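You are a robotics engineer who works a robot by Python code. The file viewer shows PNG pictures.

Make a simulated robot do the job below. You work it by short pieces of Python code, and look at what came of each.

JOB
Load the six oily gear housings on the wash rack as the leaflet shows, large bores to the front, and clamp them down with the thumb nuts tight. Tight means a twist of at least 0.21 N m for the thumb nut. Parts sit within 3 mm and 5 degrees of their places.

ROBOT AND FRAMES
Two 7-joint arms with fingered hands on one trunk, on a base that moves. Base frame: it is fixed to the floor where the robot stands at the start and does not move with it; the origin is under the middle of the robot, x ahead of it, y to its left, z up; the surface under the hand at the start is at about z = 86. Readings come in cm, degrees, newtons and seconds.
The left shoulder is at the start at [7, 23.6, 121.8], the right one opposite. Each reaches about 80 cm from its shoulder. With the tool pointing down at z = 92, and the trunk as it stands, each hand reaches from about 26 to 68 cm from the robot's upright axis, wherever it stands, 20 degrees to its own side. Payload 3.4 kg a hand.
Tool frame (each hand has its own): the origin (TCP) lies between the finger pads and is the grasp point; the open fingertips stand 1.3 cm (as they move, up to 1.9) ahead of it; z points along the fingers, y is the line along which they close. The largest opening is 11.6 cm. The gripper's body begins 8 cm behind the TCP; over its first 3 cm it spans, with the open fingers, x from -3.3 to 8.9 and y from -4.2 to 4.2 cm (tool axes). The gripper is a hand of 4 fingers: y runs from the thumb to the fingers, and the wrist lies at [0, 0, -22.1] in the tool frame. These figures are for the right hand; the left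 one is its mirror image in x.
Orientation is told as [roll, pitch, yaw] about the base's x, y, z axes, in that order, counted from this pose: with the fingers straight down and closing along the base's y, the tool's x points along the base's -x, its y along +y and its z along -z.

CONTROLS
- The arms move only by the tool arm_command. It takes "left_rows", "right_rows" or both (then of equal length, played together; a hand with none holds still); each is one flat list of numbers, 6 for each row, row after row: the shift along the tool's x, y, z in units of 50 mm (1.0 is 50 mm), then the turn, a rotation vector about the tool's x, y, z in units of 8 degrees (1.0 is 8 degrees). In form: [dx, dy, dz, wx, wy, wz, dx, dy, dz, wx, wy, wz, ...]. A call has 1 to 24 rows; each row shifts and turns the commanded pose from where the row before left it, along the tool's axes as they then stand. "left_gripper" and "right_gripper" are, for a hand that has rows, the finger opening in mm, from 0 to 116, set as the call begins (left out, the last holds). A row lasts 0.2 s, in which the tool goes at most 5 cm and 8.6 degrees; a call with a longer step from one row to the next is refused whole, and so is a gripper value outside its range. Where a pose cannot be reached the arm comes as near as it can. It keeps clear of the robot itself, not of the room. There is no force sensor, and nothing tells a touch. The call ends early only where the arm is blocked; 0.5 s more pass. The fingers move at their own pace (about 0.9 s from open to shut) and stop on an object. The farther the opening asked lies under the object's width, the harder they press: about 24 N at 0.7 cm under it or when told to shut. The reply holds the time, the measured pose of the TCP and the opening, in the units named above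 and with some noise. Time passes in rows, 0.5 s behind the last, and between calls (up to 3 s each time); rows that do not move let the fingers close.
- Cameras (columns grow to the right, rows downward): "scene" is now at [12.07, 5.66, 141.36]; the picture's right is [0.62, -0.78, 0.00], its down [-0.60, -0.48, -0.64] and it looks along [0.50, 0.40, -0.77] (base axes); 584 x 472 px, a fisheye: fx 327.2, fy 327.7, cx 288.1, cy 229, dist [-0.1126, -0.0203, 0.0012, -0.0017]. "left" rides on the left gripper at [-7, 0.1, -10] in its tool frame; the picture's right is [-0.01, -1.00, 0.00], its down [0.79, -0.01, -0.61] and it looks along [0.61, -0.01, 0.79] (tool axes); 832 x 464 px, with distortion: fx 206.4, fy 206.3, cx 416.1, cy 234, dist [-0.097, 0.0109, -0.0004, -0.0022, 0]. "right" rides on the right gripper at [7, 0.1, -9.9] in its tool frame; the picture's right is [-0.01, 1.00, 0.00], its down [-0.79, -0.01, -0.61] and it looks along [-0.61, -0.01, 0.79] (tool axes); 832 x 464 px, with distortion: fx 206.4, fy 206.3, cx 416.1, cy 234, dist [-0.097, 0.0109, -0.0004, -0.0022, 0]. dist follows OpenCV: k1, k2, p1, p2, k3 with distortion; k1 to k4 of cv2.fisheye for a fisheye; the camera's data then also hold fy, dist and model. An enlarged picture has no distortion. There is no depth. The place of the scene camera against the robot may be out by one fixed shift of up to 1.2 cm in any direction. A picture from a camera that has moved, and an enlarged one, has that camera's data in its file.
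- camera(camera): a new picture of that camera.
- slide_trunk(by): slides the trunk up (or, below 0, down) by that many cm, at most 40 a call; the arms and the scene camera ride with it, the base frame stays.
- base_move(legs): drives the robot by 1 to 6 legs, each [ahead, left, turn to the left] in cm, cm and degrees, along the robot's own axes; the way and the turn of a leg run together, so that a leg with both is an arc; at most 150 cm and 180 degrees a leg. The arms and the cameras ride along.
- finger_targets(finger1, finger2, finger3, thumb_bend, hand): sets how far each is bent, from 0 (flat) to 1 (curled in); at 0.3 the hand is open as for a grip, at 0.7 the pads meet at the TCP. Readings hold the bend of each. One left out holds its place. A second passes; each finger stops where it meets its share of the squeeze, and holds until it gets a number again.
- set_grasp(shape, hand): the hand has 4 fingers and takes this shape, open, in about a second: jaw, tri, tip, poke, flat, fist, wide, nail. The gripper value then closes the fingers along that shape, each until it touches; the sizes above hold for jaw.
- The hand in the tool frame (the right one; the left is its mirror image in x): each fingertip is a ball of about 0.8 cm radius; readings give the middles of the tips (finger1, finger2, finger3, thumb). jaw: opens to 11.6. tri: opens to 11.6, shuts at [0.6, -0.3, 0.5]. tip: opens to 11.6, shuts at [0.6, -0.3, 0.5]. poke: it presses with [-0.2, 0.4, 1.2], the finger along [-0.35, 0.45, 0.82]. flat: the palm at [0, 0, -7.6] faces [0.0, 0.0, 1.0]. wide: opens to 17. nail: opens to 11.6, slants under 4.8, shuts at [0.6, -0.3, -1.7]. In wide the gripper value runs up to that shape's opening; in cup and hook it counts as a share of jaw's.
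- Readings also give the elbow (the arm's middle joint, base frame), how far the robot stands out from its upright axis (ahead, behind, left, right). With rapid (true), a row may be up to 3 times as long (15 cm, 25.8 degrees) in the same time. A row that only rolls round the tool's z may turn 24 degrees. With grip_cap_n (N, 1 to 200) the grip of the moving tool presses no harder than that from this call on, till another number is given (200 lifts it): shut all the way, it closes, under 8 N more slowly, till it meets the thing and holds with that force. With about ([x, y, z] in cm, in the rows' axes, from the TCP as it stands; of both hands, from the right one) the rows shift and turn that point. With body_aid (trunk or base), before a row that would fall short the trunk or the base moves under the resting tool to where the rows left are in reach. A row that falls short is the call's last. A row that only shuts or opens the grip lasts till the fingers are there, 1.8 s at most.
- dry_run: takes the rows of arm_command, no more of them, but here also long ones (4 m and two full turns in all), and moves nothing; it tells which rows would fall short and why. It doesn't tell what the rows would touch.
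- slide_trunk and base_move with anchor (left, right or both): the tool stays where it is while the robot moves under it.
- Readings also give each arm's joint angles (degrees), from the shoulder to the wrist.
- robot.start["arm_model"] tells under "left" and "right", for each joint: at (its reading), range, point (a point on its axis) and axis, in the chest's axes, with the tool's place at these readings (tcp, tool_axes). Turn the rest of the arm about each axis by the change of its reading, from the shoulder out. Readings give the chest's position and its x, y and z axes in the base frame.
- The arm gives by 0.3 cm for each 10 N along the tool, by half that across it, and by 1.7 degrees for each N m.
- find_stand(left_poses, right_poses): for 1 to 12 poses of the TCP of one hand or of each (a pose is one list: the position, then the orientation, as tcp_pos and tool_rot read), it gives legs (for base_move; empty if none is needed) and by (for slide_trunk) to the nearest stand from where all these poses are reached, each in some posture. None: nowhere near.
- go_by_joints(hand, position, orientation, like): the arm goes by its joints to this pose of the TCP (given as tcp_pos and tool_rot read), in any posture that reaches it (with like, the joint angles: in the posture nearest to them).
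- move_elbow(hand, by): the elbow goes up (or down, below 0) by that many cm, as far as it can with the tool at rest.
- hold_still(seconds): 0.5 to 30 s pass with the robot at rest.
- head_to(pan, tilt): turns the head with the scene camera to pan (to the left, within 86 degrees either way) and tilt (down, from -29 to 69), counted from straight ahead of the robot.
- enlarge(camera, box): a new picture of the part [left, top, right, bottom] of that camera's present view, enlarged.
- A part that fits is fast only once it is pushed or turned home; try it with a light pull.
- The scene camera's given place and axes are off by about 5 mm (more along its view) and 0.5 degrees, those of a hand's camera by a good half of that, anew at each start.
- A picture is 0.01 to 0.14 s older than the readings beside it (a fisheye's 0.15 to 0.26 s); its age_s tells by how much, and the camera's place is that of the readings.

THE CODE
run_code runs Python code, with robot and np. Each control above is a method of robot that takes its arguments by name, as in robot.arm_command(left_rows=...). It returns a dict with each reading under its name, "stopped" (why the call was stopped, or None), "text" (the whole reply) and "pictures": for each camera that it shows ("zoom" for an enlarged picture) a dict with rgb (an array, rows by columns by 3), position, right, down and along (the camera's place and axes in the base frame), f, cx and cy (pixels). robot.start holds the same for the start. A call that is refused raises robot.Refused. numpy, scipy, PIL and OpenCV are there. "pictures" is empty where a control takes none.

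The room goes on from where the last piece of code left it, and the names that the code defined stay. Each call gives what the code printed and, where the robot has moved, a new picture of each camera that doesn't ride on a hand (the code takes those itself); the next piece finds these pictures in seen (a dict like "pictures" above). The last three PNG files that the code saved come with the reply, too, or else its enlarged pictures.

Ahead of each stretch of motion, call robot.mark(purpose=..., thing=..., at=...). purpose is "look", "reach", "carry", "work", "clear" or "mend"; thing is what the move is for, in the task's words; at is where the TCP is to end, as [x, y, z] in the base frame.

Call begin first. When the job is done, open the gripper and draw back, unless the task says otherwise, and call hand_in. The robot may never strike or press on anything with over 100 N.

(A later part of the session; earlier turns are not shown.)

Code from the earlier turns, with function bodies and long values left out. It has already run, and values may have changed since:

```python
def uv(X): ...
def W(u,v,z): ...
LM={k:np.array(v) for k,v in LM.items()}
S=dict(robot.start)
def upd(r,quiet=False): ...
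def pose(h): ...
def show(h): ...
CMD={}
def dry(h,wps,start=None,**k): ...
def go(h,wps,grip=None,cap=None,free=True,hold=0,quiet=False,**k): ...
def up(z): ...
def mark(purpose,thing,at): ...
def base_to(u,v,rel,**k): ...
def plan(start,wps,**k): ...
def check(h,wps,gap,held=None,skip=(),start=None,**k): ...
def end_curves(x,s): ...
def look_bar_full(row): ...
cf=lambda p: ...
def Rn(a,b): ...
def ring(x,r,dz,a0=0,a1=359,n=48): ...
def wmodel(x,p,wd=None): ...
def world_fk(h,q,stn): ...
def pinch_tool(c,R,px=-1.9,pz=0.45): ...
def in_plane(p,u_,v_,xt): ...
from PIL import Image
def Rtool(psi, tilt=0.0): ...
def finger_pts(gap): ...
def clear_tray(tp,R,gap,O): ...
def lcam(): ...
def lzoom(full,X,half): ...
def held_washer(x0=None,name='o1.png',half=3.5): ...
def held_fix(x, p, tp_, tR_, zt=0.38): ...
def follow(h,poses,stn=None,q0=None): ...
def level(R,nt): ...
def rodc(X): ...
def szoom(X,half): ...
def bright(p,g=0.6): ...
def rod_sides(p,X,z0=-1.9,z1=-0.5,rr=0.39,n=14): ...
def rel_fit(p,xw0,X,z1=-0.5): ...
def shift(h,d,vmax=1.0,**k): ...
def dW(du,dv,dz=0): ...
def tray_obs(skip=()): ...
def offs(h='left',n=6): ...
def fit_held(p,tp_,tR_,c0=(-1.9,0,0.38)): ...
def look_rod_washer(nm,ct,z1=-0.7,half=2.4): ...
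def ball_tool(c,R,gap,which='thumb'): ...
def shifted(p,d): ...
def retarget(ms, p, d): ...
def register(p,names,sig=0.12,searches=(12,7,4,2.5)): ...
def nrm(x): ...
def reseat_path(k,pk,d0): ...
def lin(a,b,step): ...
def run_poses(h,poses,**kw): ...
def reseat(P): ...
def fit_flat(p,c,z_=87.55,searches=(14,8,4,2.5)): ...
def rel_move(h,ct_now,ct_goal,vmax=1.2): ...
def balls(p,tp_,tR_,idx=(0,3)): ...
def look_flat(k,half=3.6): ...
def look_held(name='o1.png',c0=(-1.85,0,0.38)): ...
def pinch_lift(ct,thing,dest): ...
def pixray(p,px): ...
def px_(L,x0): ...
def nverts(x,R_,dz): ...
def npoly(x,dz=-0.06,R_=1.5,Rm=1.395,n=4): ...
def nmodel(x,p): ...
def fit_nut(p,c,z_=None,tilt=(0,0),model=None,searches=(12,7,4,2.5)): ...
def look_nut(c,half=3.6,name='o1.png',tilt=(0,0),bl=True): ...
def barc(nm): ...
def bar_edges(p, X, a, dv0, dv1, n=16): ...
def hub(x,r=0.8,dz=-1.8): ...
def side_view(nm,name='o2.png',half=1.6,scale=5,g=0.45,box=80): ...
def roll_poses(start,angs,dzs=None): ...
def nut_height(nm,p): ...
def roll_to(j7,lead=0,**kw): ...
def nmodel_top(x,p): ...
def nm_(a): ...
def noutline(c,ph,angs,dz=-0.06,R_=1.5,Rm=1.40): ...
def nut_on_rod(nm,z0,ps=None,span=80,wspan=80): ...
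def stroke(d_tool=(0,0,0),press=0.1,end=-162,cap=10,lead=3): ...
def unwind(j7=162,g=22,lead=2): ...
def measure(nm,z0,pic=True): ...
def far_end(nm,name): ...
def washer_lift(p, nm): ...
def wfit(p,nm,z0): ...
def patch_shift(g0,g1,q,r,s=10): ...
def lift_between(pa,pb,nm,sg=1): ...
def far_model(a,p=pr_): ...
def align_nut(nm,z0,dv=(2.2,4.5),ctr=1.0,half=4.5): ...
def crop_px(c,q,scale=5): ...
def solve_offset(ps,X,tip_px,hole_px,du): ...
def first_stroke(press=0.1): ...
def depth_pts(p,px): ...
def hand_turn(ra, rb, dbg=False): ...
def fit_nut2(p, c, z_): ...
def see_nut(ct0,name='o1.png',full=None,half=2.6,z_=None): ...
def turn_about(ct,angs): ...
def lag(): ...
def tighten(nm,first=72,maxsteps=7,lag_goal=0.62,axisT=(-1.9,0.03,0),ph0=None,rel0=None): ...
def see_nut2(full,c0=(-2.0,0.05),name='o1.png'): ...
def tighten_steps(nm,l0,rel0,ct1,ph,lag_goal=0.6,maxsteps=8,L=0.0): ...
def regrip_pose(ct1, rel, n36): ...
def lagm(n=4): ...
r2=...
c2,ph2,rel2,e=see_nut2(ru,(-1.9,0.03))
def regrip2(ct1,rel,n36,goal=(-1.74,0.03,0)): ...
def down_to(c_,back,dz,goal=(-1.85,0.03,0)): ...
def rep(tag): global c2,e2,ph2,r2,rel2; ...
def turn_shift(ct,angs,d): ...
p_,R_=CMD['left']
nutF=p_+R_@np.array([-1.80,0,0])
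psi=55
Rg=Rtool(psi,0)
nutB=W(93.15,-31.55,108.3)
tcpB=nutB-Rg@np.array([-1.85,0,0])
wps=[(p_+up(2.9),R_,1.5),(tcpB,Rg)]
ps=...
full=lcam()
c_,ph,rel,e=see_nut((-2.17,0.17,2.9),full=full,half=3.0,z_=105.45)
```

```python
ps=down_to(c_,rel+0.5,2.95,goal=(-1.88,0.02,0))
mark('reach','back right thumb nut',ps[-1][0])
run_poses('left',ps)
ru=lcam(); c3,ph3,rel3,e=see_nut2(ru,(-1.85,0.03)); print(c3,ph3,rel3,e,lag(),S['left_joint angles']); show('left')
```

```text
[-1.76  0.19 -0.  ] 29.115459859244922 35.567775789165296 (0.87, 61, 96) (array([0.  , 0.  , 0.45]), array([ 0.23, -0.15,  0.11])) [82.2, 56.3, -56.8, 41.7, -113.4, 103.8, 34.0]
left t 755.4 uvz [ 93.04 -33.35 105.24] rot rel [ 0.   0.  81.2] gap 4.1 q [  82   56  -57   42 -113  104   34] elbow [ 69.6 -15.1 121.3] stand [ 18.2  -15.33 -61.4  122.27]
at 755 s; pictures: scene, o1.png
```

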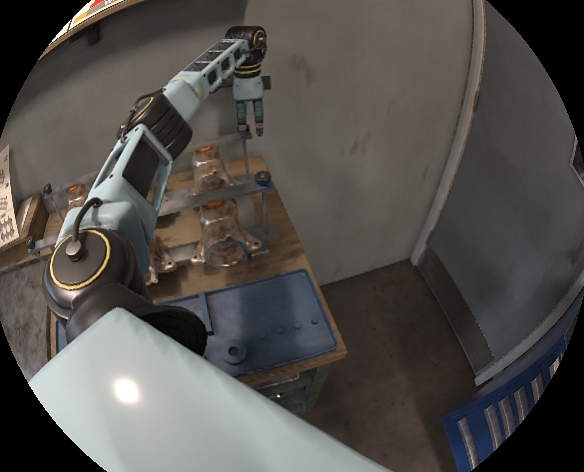

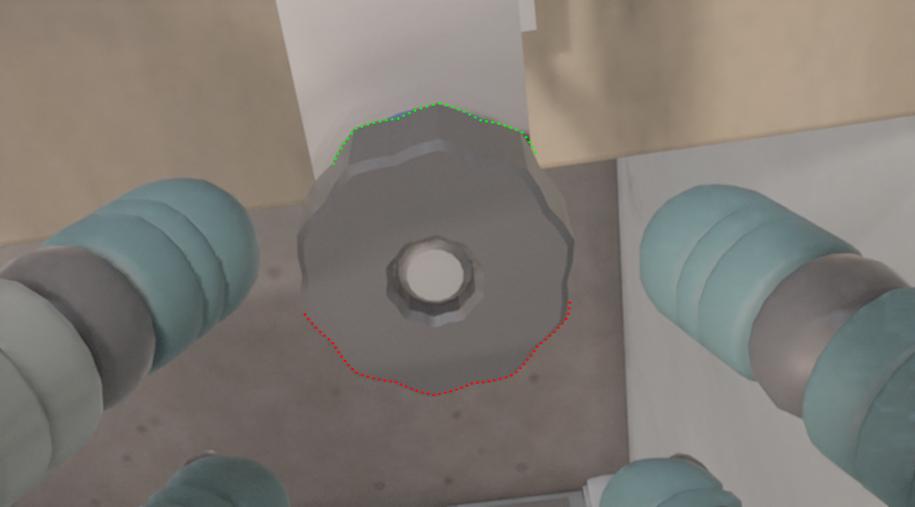

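```python
mark('work','back right thumb nut',pose('left')[0])
p_,R_=CMD['left']; p1=p_+R_@np.array([0.05,0.15,0]); axisT=np.array([-1.86,0.03,0]); l0=0.0
sv=CMD['left']; CMD['left']=(p1,R_); ps=[(p1,R_)]*8+turn_about(axisT,[8,8,8]); CMD['left']=sv
run_poses('left',ps,left_gripper=0,grip_cap_n=200); rep(24)
print('   nut turned',round((ph3-ph2+4)%36-4,1)); prev=ph2
```

```text
24 ph 10.9 rel 5.3 lag -0.35 (array([ 0.1 , -0.1 ,  0.35]), array([ 0.02, -0.32,  0.11])) [-1.77  0.07  0.  ] (0.32, 54, 65) j7 13.7 tips [-1.95, 1.88, 0.43] [-1.89, -1.73, 0.41]
   nut turned 18.2
at 758 s; pictures: scene, o1.png
```

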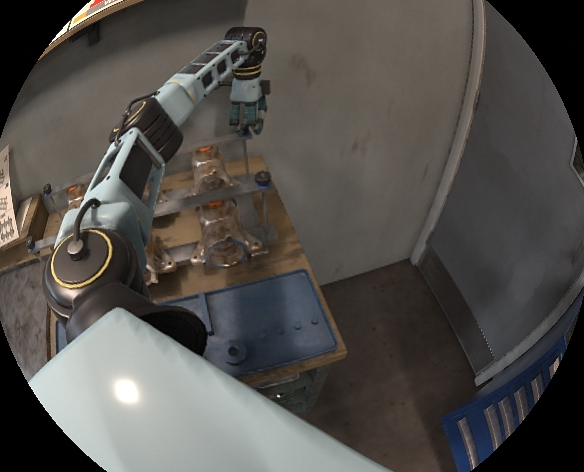

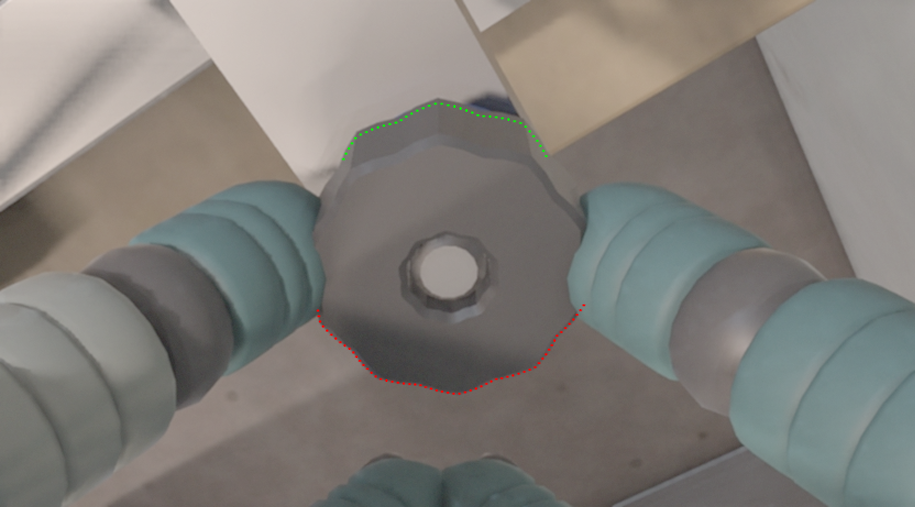

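```python
def fit_shift(ra,rb):
    return hand_turn(ra,rb)
A=r2; zA=pose('left')[0][2]; LA=lag(); tA=S['time']
p_,R_=CMD['left']
run_poses('left',[(p_+up(0.6),R_)])
zB=pose('left')[0][2]; LB=lag(); tB=S['time']; B=lcam(); tB2=S['time']
print('A',zA,LA,tA); print('B',zB,LB,tB,tB2,B.get('age_s'),fit_shift(A,B),S['left_fingertips'])
upd(robot.hold_still(seconds=0.5)); C=lcam()
print('C',pose('left')[0][2],lag(),S['time'],fit_shift(A,C),S['left_fingertips'])
for nm,im in (('A',A),('B',B),('C',C)):
    print(nm,see_nut2(im,(-1.8,0.05),name='o%s.png'%nm))
```

```text
A 105.24 (array([ 0.1 , -0.1 ,  0.35]), array([ 0.02, -0.32,  0.11])) 758.1
B 105.32 (array([-0.1 ,  0.1 ,  0.15]), array([ 0.1 , -0.28,  0.63])) 758.7 758.7 0.11 (array([-0.18,  0.1 ,  0.15, -0.03, -0.07, -0.21]), 0.178, 219) [[-1.95, 1.94, 0.44], [1.87, 0.51, 0.41], [1.93, -0.39, 0.36], [-1.89, -1.73, 0.41]]
C 105.35 (array([-0.1 ,  0.3 ,  0.05]), array([ 0.09, -0.29,  0.6 ])) 759.2 (array([-0.2 ,  0.3 , -0.03, -0.04, -0.05, -0.18]), 0.206, 219) [[-1.95, 1.94, 0.44], [1.87, 0.51, 0.41], [1.93, -0.39, 0.36], [-1.89, -1.73, 0.41]]
A (array([-1.84,  0.1 , -0.  ]), np.float64(10.987014783286376), np.float64(5.1758307901151), (0.27, 90, 95))
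B (array([-1.84,  0.1 , -0.  ]), np.float64(10.984177647913272), np.float64(5.172993654741987), (0.26, 89, 95))
C (array([-1.84,  0.1 , -0.  ]), np.float64(10.941015751917684), np.float64(5.1298317587464055), (0.27, 88, 95))
at 759 s; pictures: scene, oA.png, oB.png, oC.png
```

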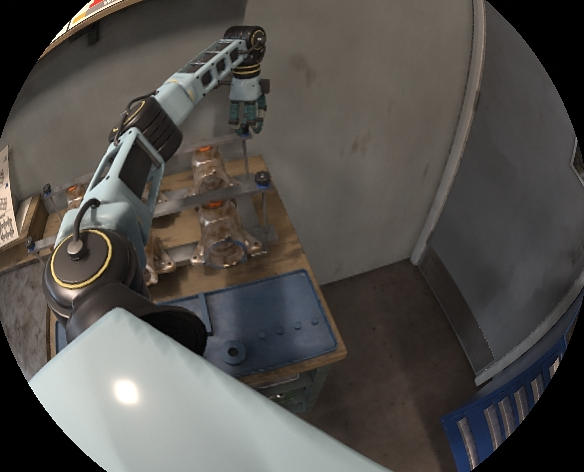

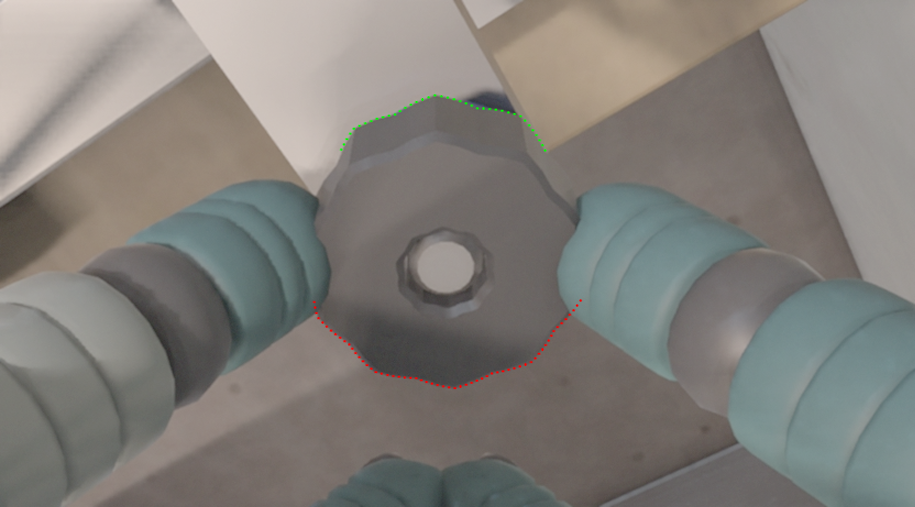

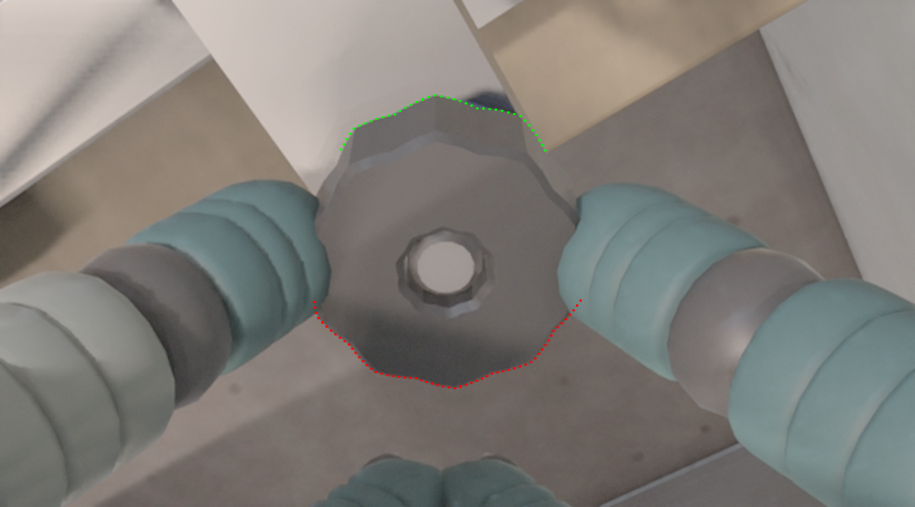

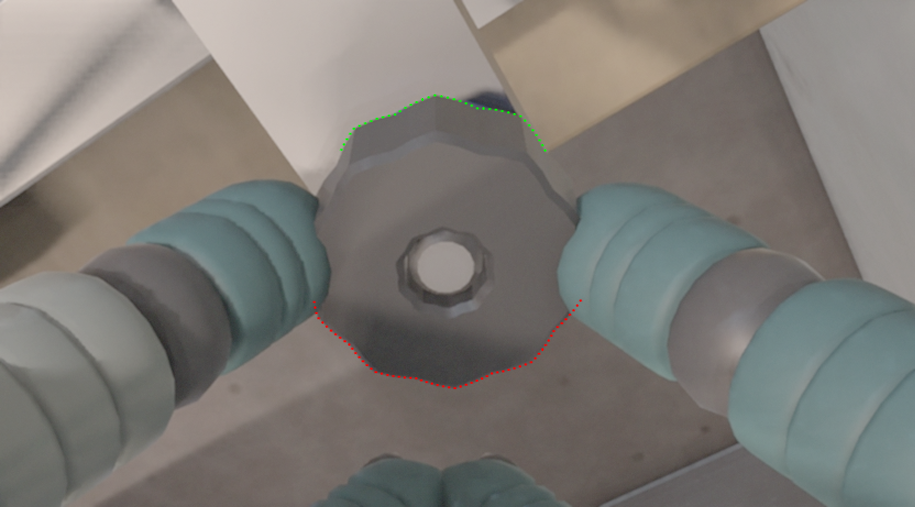

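```python
p_,R_=CMD['left']
run_poses('left',[(p_-up(0.7),R_),(p_-up(1.4),R_)])
D=lcam(); print('D',pose('left')[0][2],lag(),S['time'],fit_shift(A,D),S['left_fingertips'])
print(see_nut2(D,(-1.7,0.05),name='o1.png'))
```

```text
D 105.16 (array([ 0.5 , -0.1 ,  0.16]), array([ 0.05, -0.24, -0.61])) 760.0 (array([ 0.23,  0.12, -0.  , -0.03,  0.11,  0.13]), 0.157, 219) [[-1.82, 1.79, 0.43], [1.87, 0.51, 0.41], [1.93, -0.39, 0.36], [-1.99, -1.98, 0.39]]
(array([-1.71,  0.02,  0.  ]), np.float64(10.890727069823946), np.float64(5.0708923297073625), (0.37, 47, 63))
at 760 s; pictures: scene, o1.png
```

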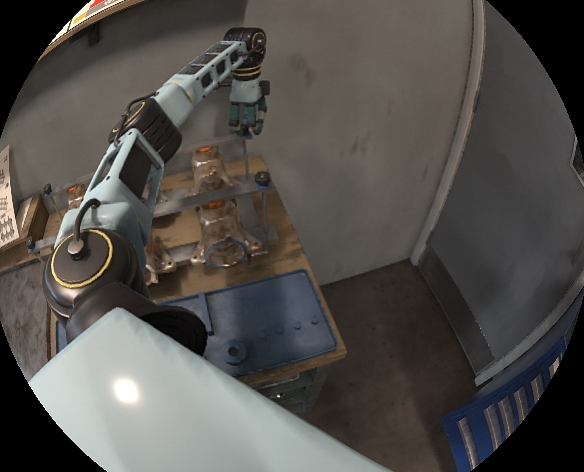

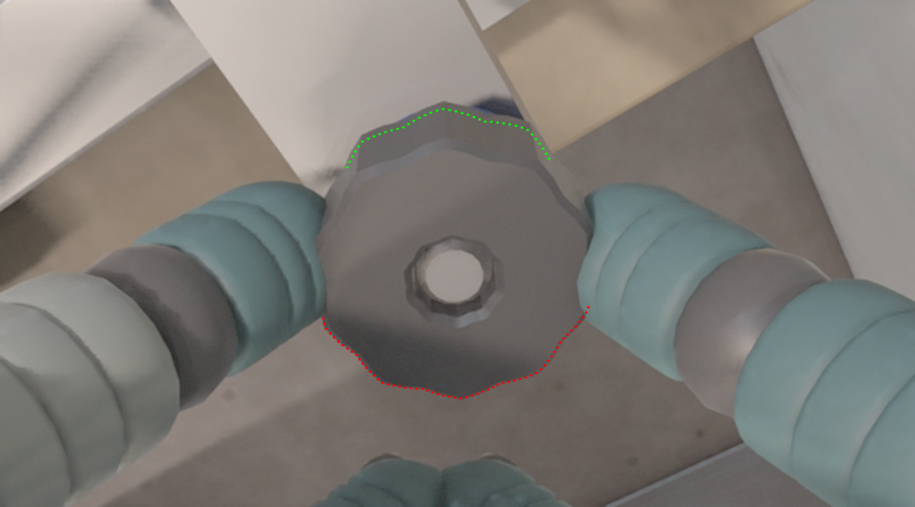

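```python
p_,R_=CMD['left']; p1=p_+up(0.75)+R_@np.array([0,-0.08,0])
sv=CMD['left']; CMD['left']=(p1,R_); ps=[(p1,R_)]+turn_about(axisT,[8,8,8]); CMD['left']=sv
prev=10.9
run_poses('left',ps); rep(24); d=(prev-ph2+4)%36-4; prev=ph2; print('   nut turned',round(d,1))
for i in range(3):
    if d<8 or abs(c2[0]+1.8)>0.2 or e2[1]<40: break
    run_poses('left',turn_about(axisT,[8,8,8])); rep(24)
    d=(prev-ph2+4)%36-4; prev=ph2; print('   nut turned',round(d,1))
```

```text
24 ph 23.7 rel 5.4 lag 0.25 (array([ 0.1 ,  0.2 , -0.25]), array([ 0.06, -0.22, -0.06])) [-1.75  0.06 -0.  ] (0.18, 61, 66) j7 -8.3 tips [-1.88, 1.9, 0.44] [-1.93, -1.91, 0.26]
   nut turned 23.2
24 ph 5.6 rel 11.3 lag 0.25 (array([-0.2 ,  0.1 , -0.25]), array([ 0.02, -0.28, -0.02])) [-1.8   0.07  0.  ] (0.5, 45, 62) j7 -31.1 tips [-1.88, 1.9, 0.44] [-1.93, -1.91, 0.26]
   nut turned 18.1
24 ph 28.7 rel 23.0 lag -0.15 (array([ 0.  , -0.2 ,  0.15]), array([-0.2 , -0.14,  0.06])) [-1.69  0.09 -0.  ] (0.29, 47, 60) j7 -55.3 tips [-1.88, 1.9, 0.44] [-1.93, -1.79, 0.43]
   nut turned 12.9
24 ph 18.8 rel 0.1 lag 0.75 (array([ 0.  ,  0.  , -0.75]), array([-0.02, -0.16, -0.  ])) [-1.89  0.07  0.  ] (0.55, 51, 81) j7 -79.3 tips [-1.88, 1.9, 0.44] [-1.95, -1.88, 0.36]
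   nut turned 9.9
at 766 s; pictures: scene, o1.png
```

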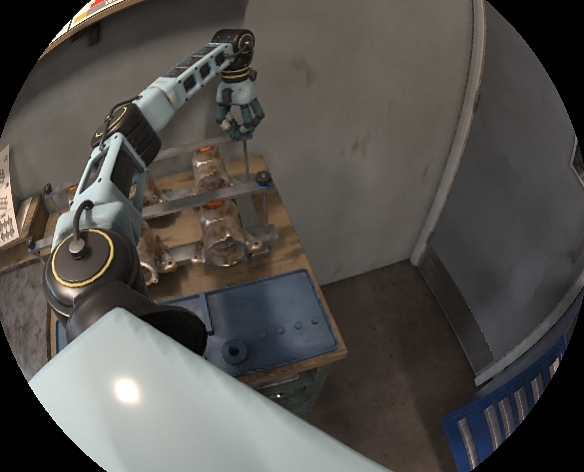

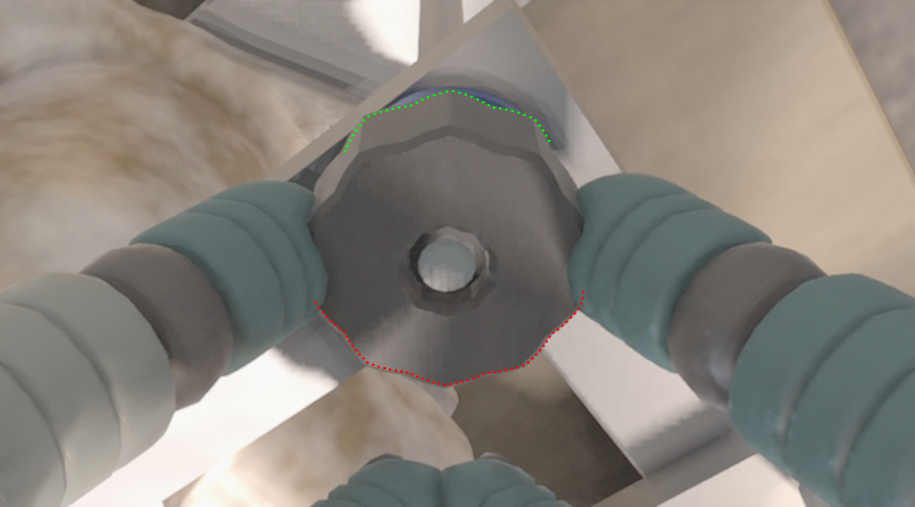

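```python
for i in range(2):
    run_poses('left',turn_about(axisT,[8,8,8])); rep(24)
    d=(prev-ph2+4)%36-4; prev=ph2; print('   nut turned',round(d,1))
    if d<3 or abs(c2[0]+1.8)>0.25 or e2[1]<35: break
```

```text
24 ph 34.1 rel 3.4 lag 0.75 (array([ 0.  ,  0.  , -0.75]), array([-0.1 ,  0.1 ,  0.06])) [-1.86  0.09  0.  ] (0.69, 58, 88) j7 -104.7 tips [-1.88, 1.9, 0.44] [-1.92, -1.78, 0.35]
   nut turned 20.6
24 ph 27.2 rel 21.0 lag 0.25 (array([ 0.  ,  0.1 , -0.25]), array([ 0.09, -0.04, -0.05])) [-2.04  0.13 -0.  ] (0.53, 61, 91) j7 -131.4 tips [-1.88, 1.9, 0.44] [-1.81, -1.84, 0.45]
   nut turned 7.0
at 769 s; pictures: scene, o1.png
```

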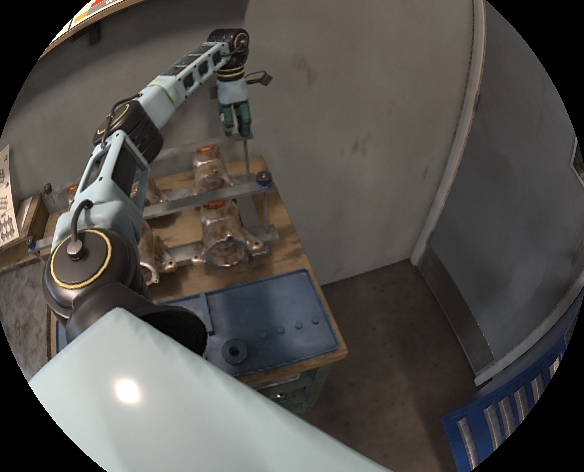

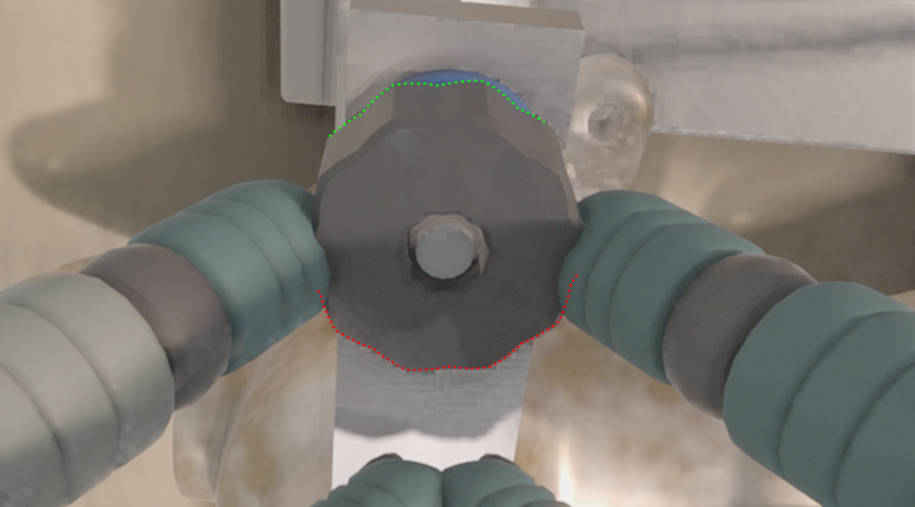

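```python
rl=r2; j7l=S['left_joint angles'][6]
p_,R_=CMD['left']; print(uv(p_+R_@np.array([-1.88,0,0])))
psi=-20; Rg=Rtool(psi,0)
nutF=W(73.72,-31.40,108.3)
tcpF=nutF-Rg@np.array([-1.88,0,0])
wps=[(p_+up(2.9),R_,1.5),(tcpF,Rg)]
dry('left',wps); check('left',wps,4.0)
mark('reach','front right thumb nut',tcpF)
run_poses('left',[CMD['left']]*2+plan(CMD['left'],wps),left_gripper=38)
show('left'); print(lag())
def see_hover(full,zt=105.42):
    best=None
    for dx,dy in ((0,0),(0.25,0),(-0.25,0),(0,0.25),(0,-0.25),(0.25,0.25),(-0.25,0.25),(0.25,-0.25),(-0.25,-0.25)):
        try: o=see_nut((-1.88+dx,dy,2.9),name=None,full=full,half=3.0,z_=zt)
        except Exception: continue
        sc=o[3][1]-30*o[3][0]
        if best is None or sc>best[0]: best=(sc,o)
        if sc>65: break
    return see_nut(tuple(best[1][0]),full=full,half=3.0,z_=zt)
full=lcam(); c_,ph,rel,e=see_hover(full); print(c_,ph,rel,e)
```

```text
[ 93.05 -31.35 105.3 ]
dry: every row is in reach
left fingertips at the last pose, as now bent (base frame): [[80.1, -2.0, 107.9], [76.3, -3.4, 107.9], [76.3, -4.3, 107.9], [80.0, -5.7, 107.9]]
13 rows; near: {'rodFR': (1.9, [77, -30, 108]), 'rodBR': (1.5, [93, -29, 106]), 'H1': (3.2, [93, -29, 106]), 'wallshelf': (3.5, [92, -30, 108])}
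left t 773.9 uvz [ 71.91 -31.04 108.32] rot rel [  0.   -0.2 -20.3] gap 3.87 q [ 72  85 -56 112 -86 106 -21] elbow [ 68.6  -1.6 122.4] stand [ 18.19 -15.32 -61.4  122.23]
(array([ 0. , -0.2,  0.3]), array([-0.06, -0.28, -0.02]))
[-1.86  0.09  2.97] 7.325826381807728 7.406715299387723 (0.28, 75, 84)
at 774 s; pictures: scene, o1.png
```

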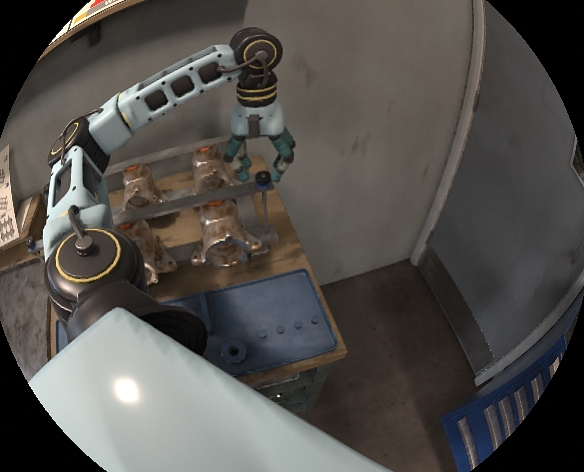

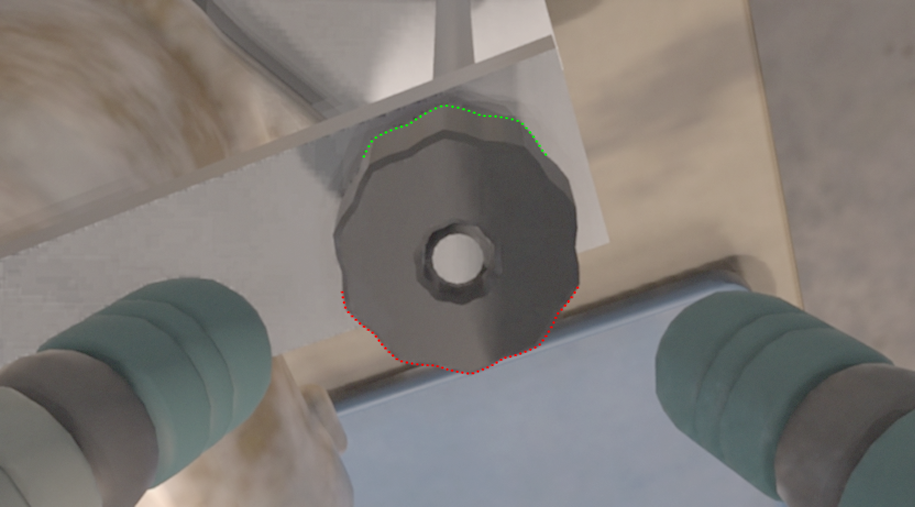

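```python
ps=down_to(c_,rel+1.0,3.03,goal=(-1.96,0.03,0))
mark('reach','front right thumb nut',ps[-1][0])
run_poses('left',ps)
ru=lcam(); c3,ph3,rel3,e=see_nut2(ru,(-1.88,0.03)); print(c3,ph3,rel3,e,lag(),S['left_joint angles']); show('left')
```

```text
[-1.76 -0.    0.  ] 7.025432582945939 34.94700898255798 (0.19, 58, 60) (array([-0.1 , -0.  ,  0.51]), array([-0.12, -0.2 ,  0.12])) [69.0, 85.7, -58.6, 113.3, -87.4, 100.3, -13.3]
left t 775.2 uvz [ 71.89 -31.16 105.15] rot rel [  0.1   0.  -12.1] gap 3.87 q [ 69  86 -59 113 -87 100 -13] elbow [ 68.1  -1.1 121.8] stand [ 18.2  -15.33 -61.4  122.23]
at 775 s; pictures: scene, o1.png
```

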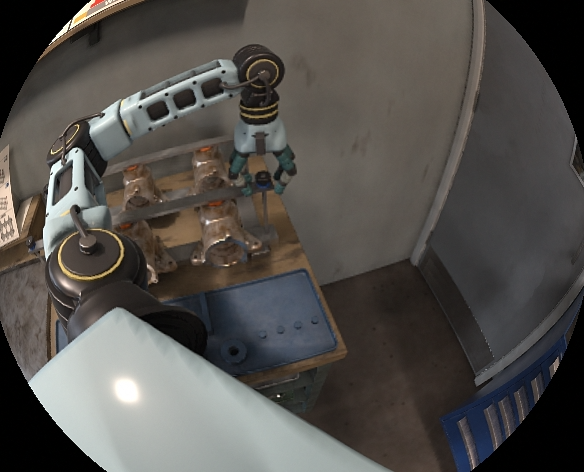

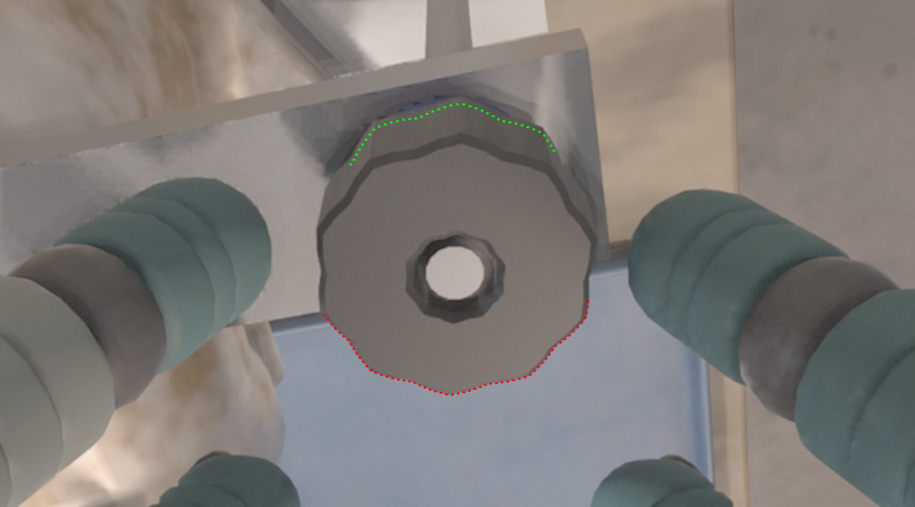

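```python
mark('work','front right thumb nut',pose('left')[0])
p_,R_=CMD['left']; p1=p_+up(0.1); axisT=np.array([-1.92,0.0,0]); l0=0.0
sv=CMD['left']; CMD['left']=(p1,R_); ps=[(p1,R_)]*11+turn_about(axisT,[4,4]); CMD['left']=sv
j70=S['left_joint angles'][6]
run_poses('left',ps,left_gripper=0,grip_cap_n=200); rep(8)
print('   nut turned',round((ph3-ph2+4)%36-4,1),'dj7',S['left_joint angles'][6]-j70); prev=ph2
```

```text
8 ph 6.5 rel 5.9 lag -0.11 (array([-0.1 , -0.1 ,  0.11]), array([-0.16, -0.17,  0.08])) [-1.79  0.01 -0.  ] (0.22, 56, 68) j7 -20.9 tips [-1.89, 1.91, 0.39] [-1.97, -1.9, 0.29]
   nut turned 0.5 dj7 -7.599999999999998
at 779 s; pictures: scene, o1.png
```

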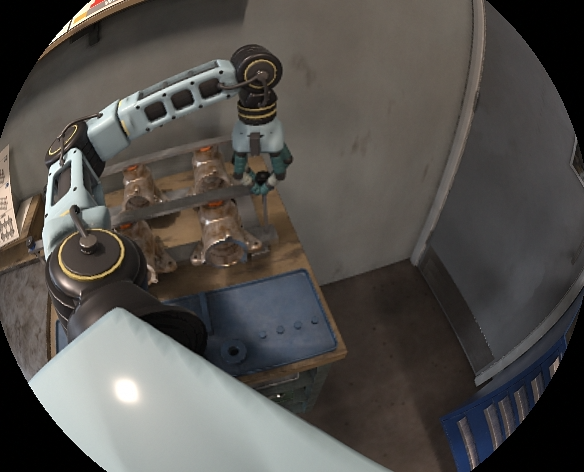

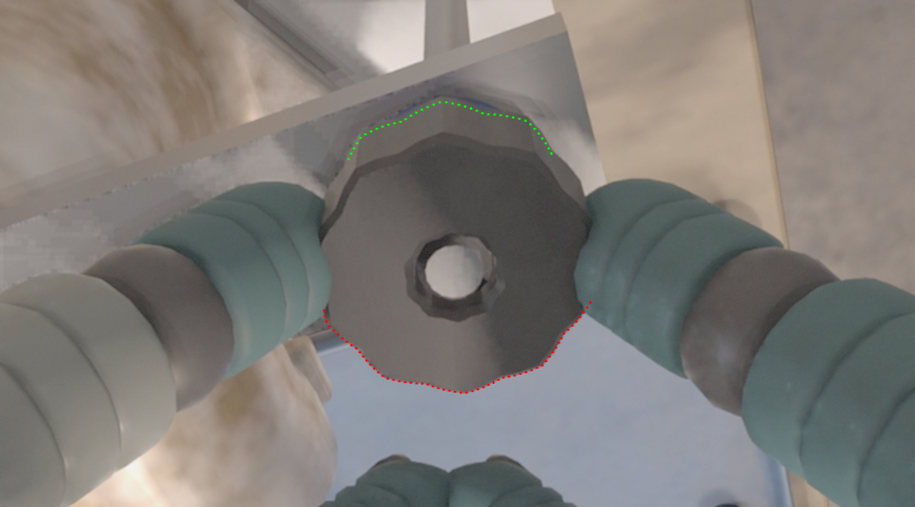

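```python
for st in ([8,8,8],[6],[6]):
    j70=S['left_joint angles'][6]
    run_poses('left',turn_about(axisT,st)); rep(sum(st))
    d=(prev-ph2+4)%36-4; prev=ph2; print('   nut turned',round(d,1),'dj7',round(S['left_joint angles'][6]-j70,1))
    if abs(c2[0]+1.85)>0.3: break
```

```text
24 ph 5.3 rel 28.4 lag 0.29 (array([-0.2 ,  0.  , -0.29]), array([-0.03, -0.08,  0.05])) [-1.94 -0.01 -0.  ] (0.7, 68, 87) j7 -45.9 tips [-1.93, 1.74, 0.4] [-1.97, -1.9, 0.29]
   nut turned 1.2 dj7 -25.0
6 ph 5.1 rel 34.3 lag 0.29 (array([-0.3 , -0.1 , -0.29]), array([ 0.21, -0.12, -0.02])) [-2.08  0.01 -0.  ] (0.51, 65, 84) j7 -52.2 tips [-1.93, 1.74, 0.4] [-1.85, -1.93, 0.31]
   nut turned 0.2 dj7 -6.3
6 ph 6.6 rel 5.5 lag 0.39 (array([-0.2 ,  0.1 , -0.39]), array([ 0.21, -0.1 , -0.07])) [-2.29  0.   -0.  ] (0.45, 61, 81) j7 -58.6 tips [-1.93, 1.74, 0.4] [-1.85, -1.93, 0.31]
   nut turned -1.5 dj7 -6.4
at 782 s; pictures: scene, o1.png
```

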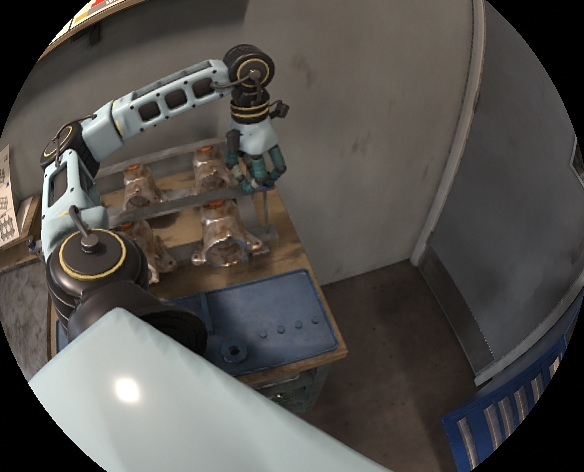

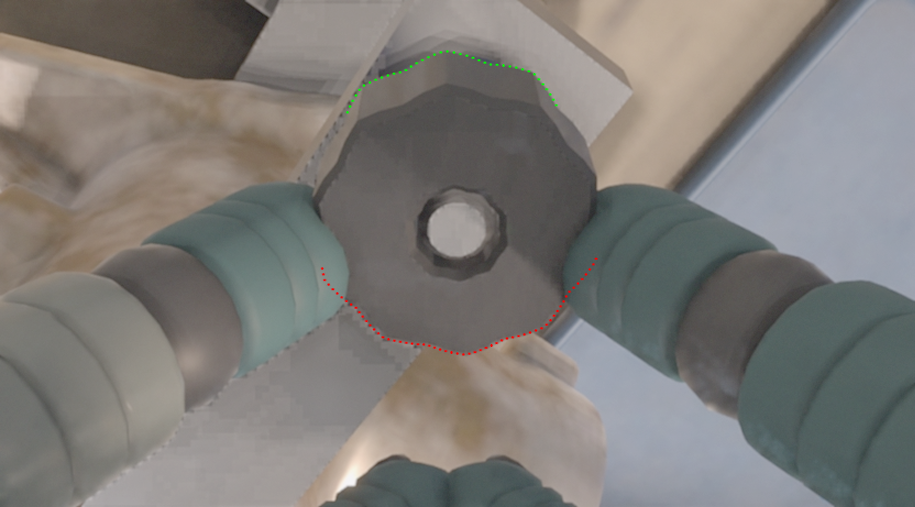

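```python
rl=r2; j7l=S['left_joint angles'][6]; Ll=lag(); ql=np.array(S['left_joint angles'])
p_,R_=CMD['left']
mark('clear','front right thumb nut',p_+up(3))
run_poses('left',[(p_,R_)]*1,left_gripper=40)
ru=lcam(); print(hand_turn(rl,ru), Ll, lag(), np.array(S['left_joint angles'])-ql)
print(see_nut2(ru,(-2.0,0.0)))
```

```text
(array([ 0.02, -0.28,  0.4 , -0.3 , -0.01, -0.01]), 0.354, 239) (array([-0.2 ,  0.1 , -0.39]), array([ 0.21, -0.1 , -0.07])) (array([-0.2 , -0.1 ,  0.01]), array([-0.01, -0.13,  0.06])) [ 0.  -0.1  0.  -0.2 -0.2 -0.2 -0.4]
(array([-2.  ,  0.02,  0.  ]), np.float64(6.5220525759665104), np.float64(5.910066712011137), (0.61, 67, 90))
at 784 s; pictures: scene, o1.png
```

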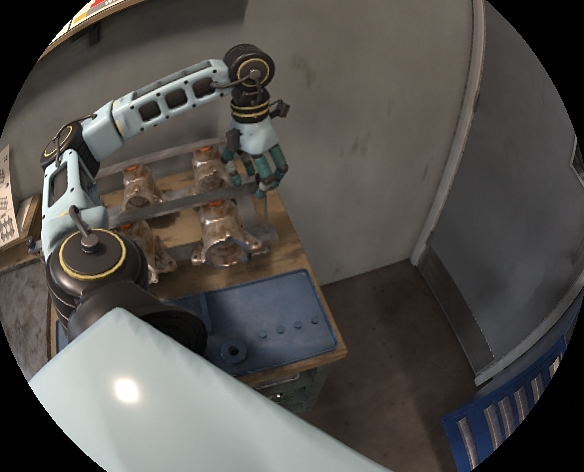

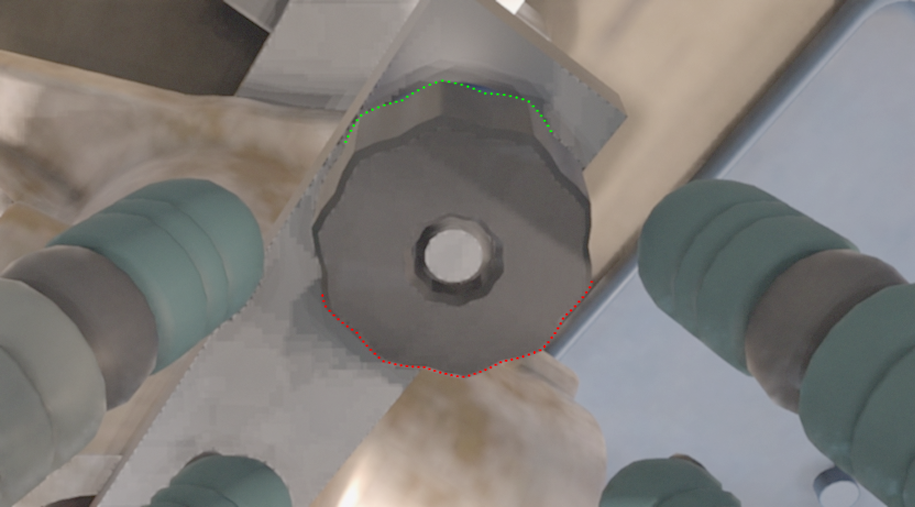

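```python
p_,R_=CMD['left']
psi=-12; Rg=Rtool(psi,0)
nutBL=W(93.12,24.55,108.3); tcpBL=nutBL-Rg@np.array([-1.9,0,0])
ride=W(79.0,-9.0,108.4)
wps=[(p_+up(3.0),R_,1.5),(ride,Rg)]
dry('left',wps); check('left',wps,4.0)
mark('reach','back left thumb nut',tcpBL)
go('left',wps)
```

```text
dry: every row is in reach
left fingertips at the last pose, as now bent (base frame): [[78.8, 22.0, 107.9], [75.0, 21.5, 107.8], [75.8, 15.9, 107.8], [79.6, 16.5, 107.8]]
10 rows; near: {'rodFR': (1.5, [73, -30, 106]), 'H2': (2.5, [73, -30, 106])}
NOTE ["left joints allow a turn about the tool's z of: [120.0, -230.0]"]
10 rows; meas-cmd uvz [ 0.05 -0.16 -0.1 ] rot [-0.38 -0.33 -0.1 ]
left t 787.7 uvz [ 79.05  -9.16 108.3 ] rot rel [ -0.3  -0.4 -12.1] gap 3.93 q [ 72 125 -67 111 -78  94 -52] elbow [ 57.3  12.2 127.6] stand [ 18.19 -15.32 -61.4  122.32]
at 788 s; pictures: scene
```

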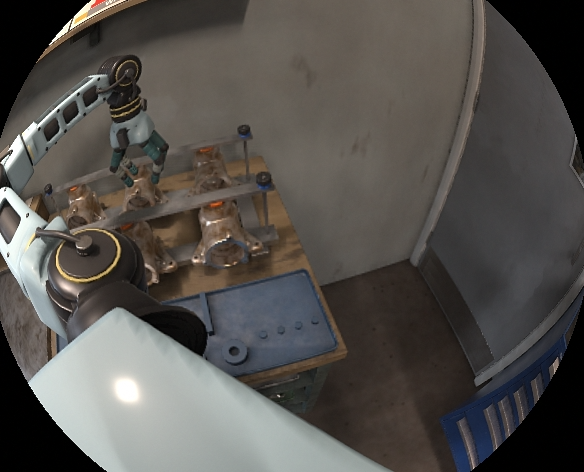

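```python
def tile(zs,name,w=480):
    ims=[]
    for z in zs:
        b=bright(z,0.6); b=b['rgb'] if isinstance(b,dict) else b
        ims.append(np.array(Image.fromarray(b).resize((w,int(w*b.shape[0]/b.shape[1])))))
    h_=min(i.shape[0] for i in ims); ims=[i[:h_] for i in ims]
    rows_=[np.hstack(ims[i:i+2]) for i in range(0,len(ims),2)]
    Image.fromarray(np.vstack(rows_)).save(name)
tile([szoom(LM[nm]-up(1.5),2.0) for nm in ('tFR','tBR')],'o2.png')
base_to(18.9,13.85,-61.6)
show('left')
wps=[(tcpBL,Rg)]
dry('left',wps); check('left',wps,4.0)
```

```text
leg [-25.3, 14.54, -0.2] -> [ 18.99  13.75 -61.5  122.38] []
left t 790.1 uvz [ 80.19  19.73 108.32] rot rel [ -0.4  -0.4 -12.6] gap 3.93 q [ 72 125 -67 111 -78  94 -52] elbow [ 58.5  41.2 127.6] stand [ 18.99  13.75 -61.5  122.38]
dry: every row is in reach
left fingertips at the last pose, as now bent (base frame): [[78.8, 57.9, 107.9], [75.1, 57.4, 107.8], [75.8, 51.8, 107.8], [79.6, 52.3, 107.8]]
5 rows; near: {'rodBL': (2.6, [90, 24, 108]), 'wallshelf': (3.9, [91, 25, 108]), 'riser': (3.1, [91, 25, 108])}
at 790 s; pictures: scene, o2.png
```

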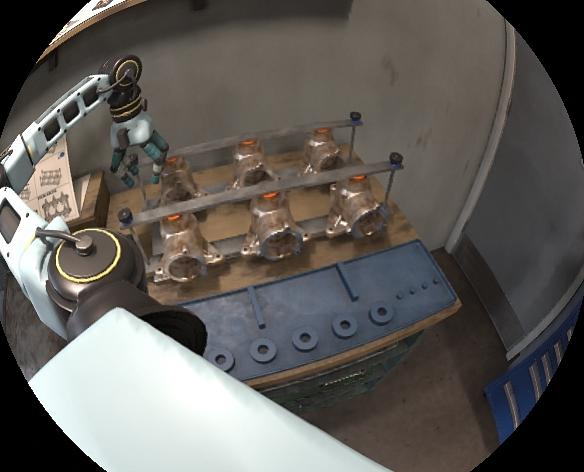

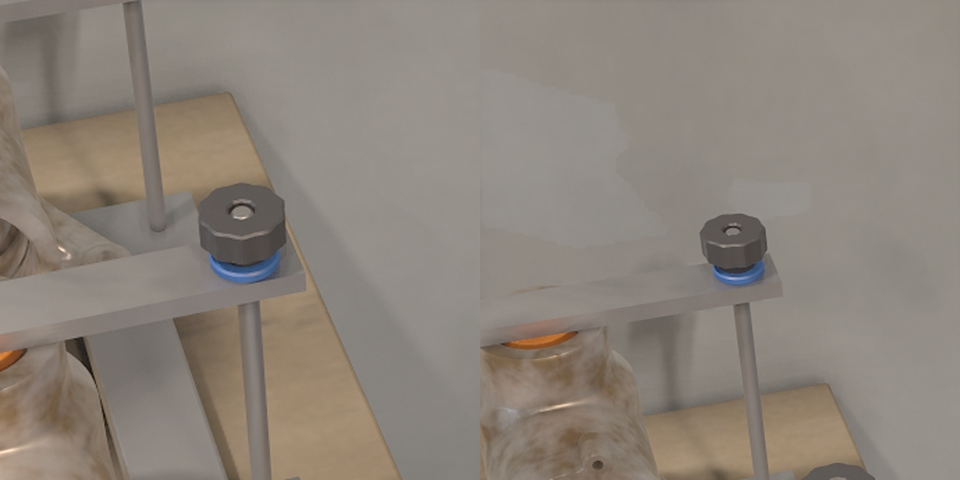

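```python
go('left',wps)
full=lcam(); c_,ph,rel,e=see_hover(full,105.38); print(c_,ph,rel,e)
```

```text
NOTE ["left joints allow a turn about the tool's z of: [90.0, -240.0]"]
5 rows; meas-cmd uvz [ 0.4  -0.65 -0.06] rot [-0.36 -0.23 -0.4 ]
left t 791.7 uvz [ 91.66  24.29 108.24] rot rel [ -0.3  -0.3 -12.4] gap 3.93 q [ 66 110 -62  75 -83  96 -74] elbow [ 63.7  36.7 126.5] stand [ 18.99  13.75 -61.6  122.36]
[-1.71  0.24  2.91] 2.653421319650261 30.861903934772666 (0.75, 26, 45)
at 792 s; pictures: scene, o1.png
```

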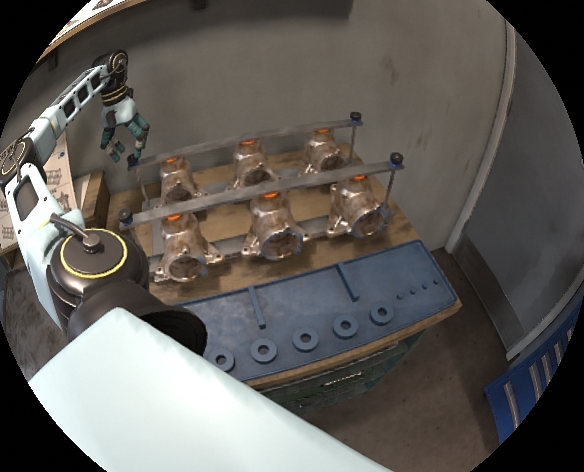

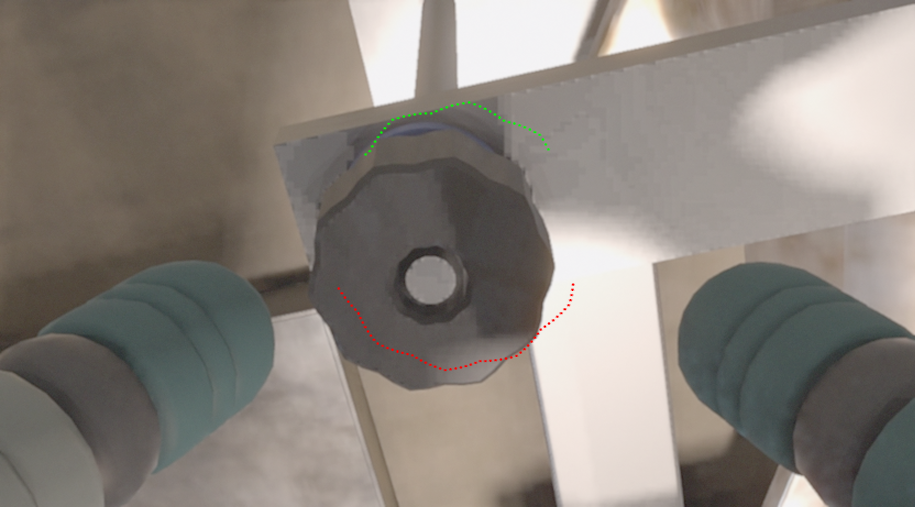

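```python
c_,ph,rel,e=see_nut((-1.42,0.57,2.9),full=full,half=3.0,z_=105.38); print(c_,ph,rel,e)
```

```text
[-1.4   0.54  2.91] 33.2980701144432 25.506552729565605 (0.32, 63, 93)
at 792 s; pictures: o1.png
```

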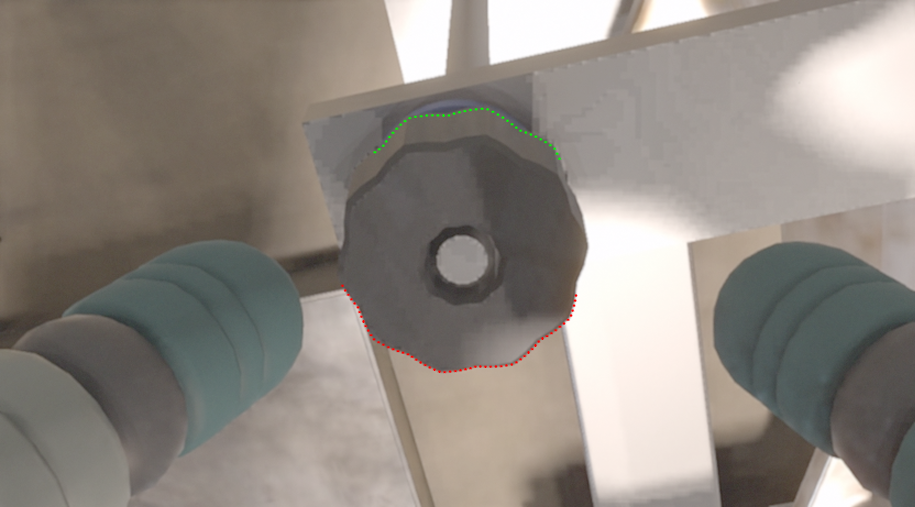

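```python
ps=down_to(c_,rel+1.0,3.0,goal=(-1.96,0.03,0))
mark('reach','back left thumb nut',ps[-1][0])
for p,R in ps: print(np.round(uv(p),2))
run_poses('left',ps)
ru=lcam(); c3,ph3,rel3,e=see_nut2(ru,(-1.85,0.03)); print(c3,ph3,rel3,e,lag(),S['left_joint angles']); show('left')
```

```text
[ 91.11  24.99 107.55]
[ 90.93  24.99 106.8 ]
[ 90.8   24.89 106.05]
[ 90.85  24.67 105.3 ]
[-1.74 -0.09  0.  ] 33.54429169067241 35.16889369106293 (0.17, 59, 67) (array([ 0.1 , -0.2 ,  0.51]), array([-0.3 , -0.57,  0.04])) [67.0, 111.2, -68.7, 78.0, -82.0, 91.0, -45.8]
left t 793.1 uvz [ 91.29  24.19 105.26] rot rel [-0.1 -0.2 14. ] gap 3.93 q [ 67 111 -69  78 -82  91 -46] elbow [ 63.5  37.  126.4] stand [ 18.99  13.75 -61.5  122.39]
at 793 s; pictures: scene, o1.png
```

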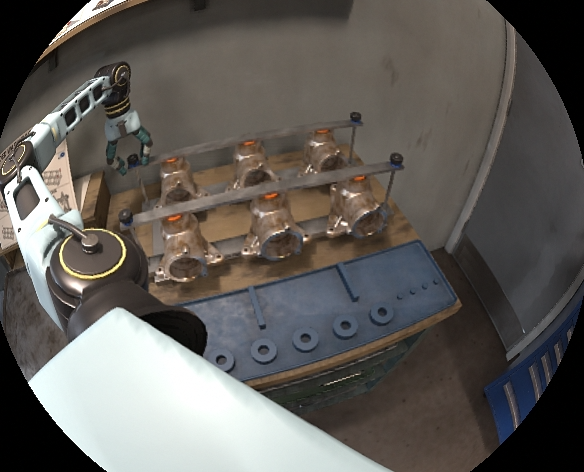

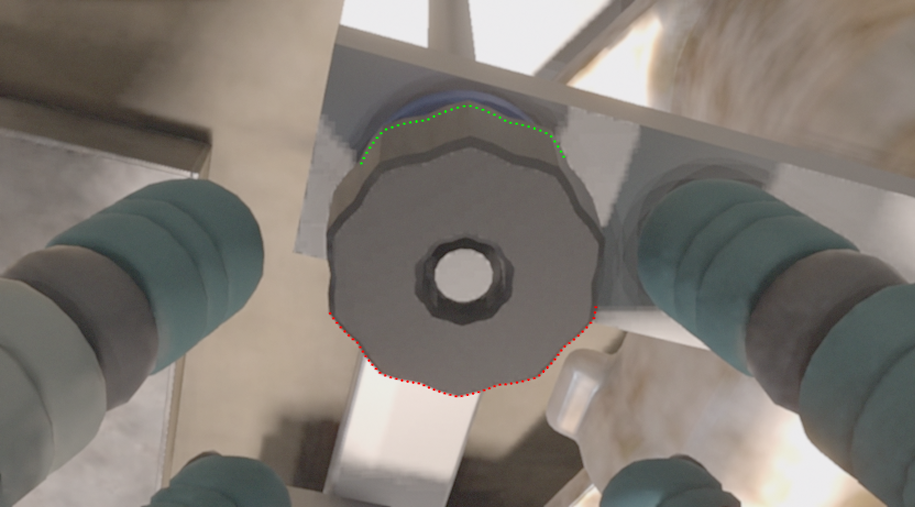

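```python
mark('work','back left thumb nut',pose('left')[0])
p_,R_=CMD['left']; p1=p_+R_@np.array([0.06,-0.1,0]); axisT=np.array([-1.92,0.02,0]); l0=0.0
sv=CMD['left']; CMD['left']=(p1,R_); ps=[(p1,R_)]*11+turn_about(axisT,[5,5]); CMD['left']=sv
j70=S['left_joint angles'][6]
run_poses('left',ps,left_gripper=0,grip_cap_n=200); rep(10)
print('   nut turned',round((ph3-ph2+4)%36-4,1),'dj7',S['left_joint angles'][6]-j70); prev=ph2
```

```text
10 ph 33.5 rel 8.3 lag 0.29 (array([ 0.6 , -1.1 , -0.29]), array([ 0.04,  0.11, -0.74])) [-2.13 -0.29  0.  ] (0.26, 38, 49) j7 -55.6 tips [-1.93, -0.25, -0.61] [-1.84, -0.67, 0.1]
   nut turned 0.0 dj7 -9.800000000000004
at 798 s; pictures: scene, o1.png
```

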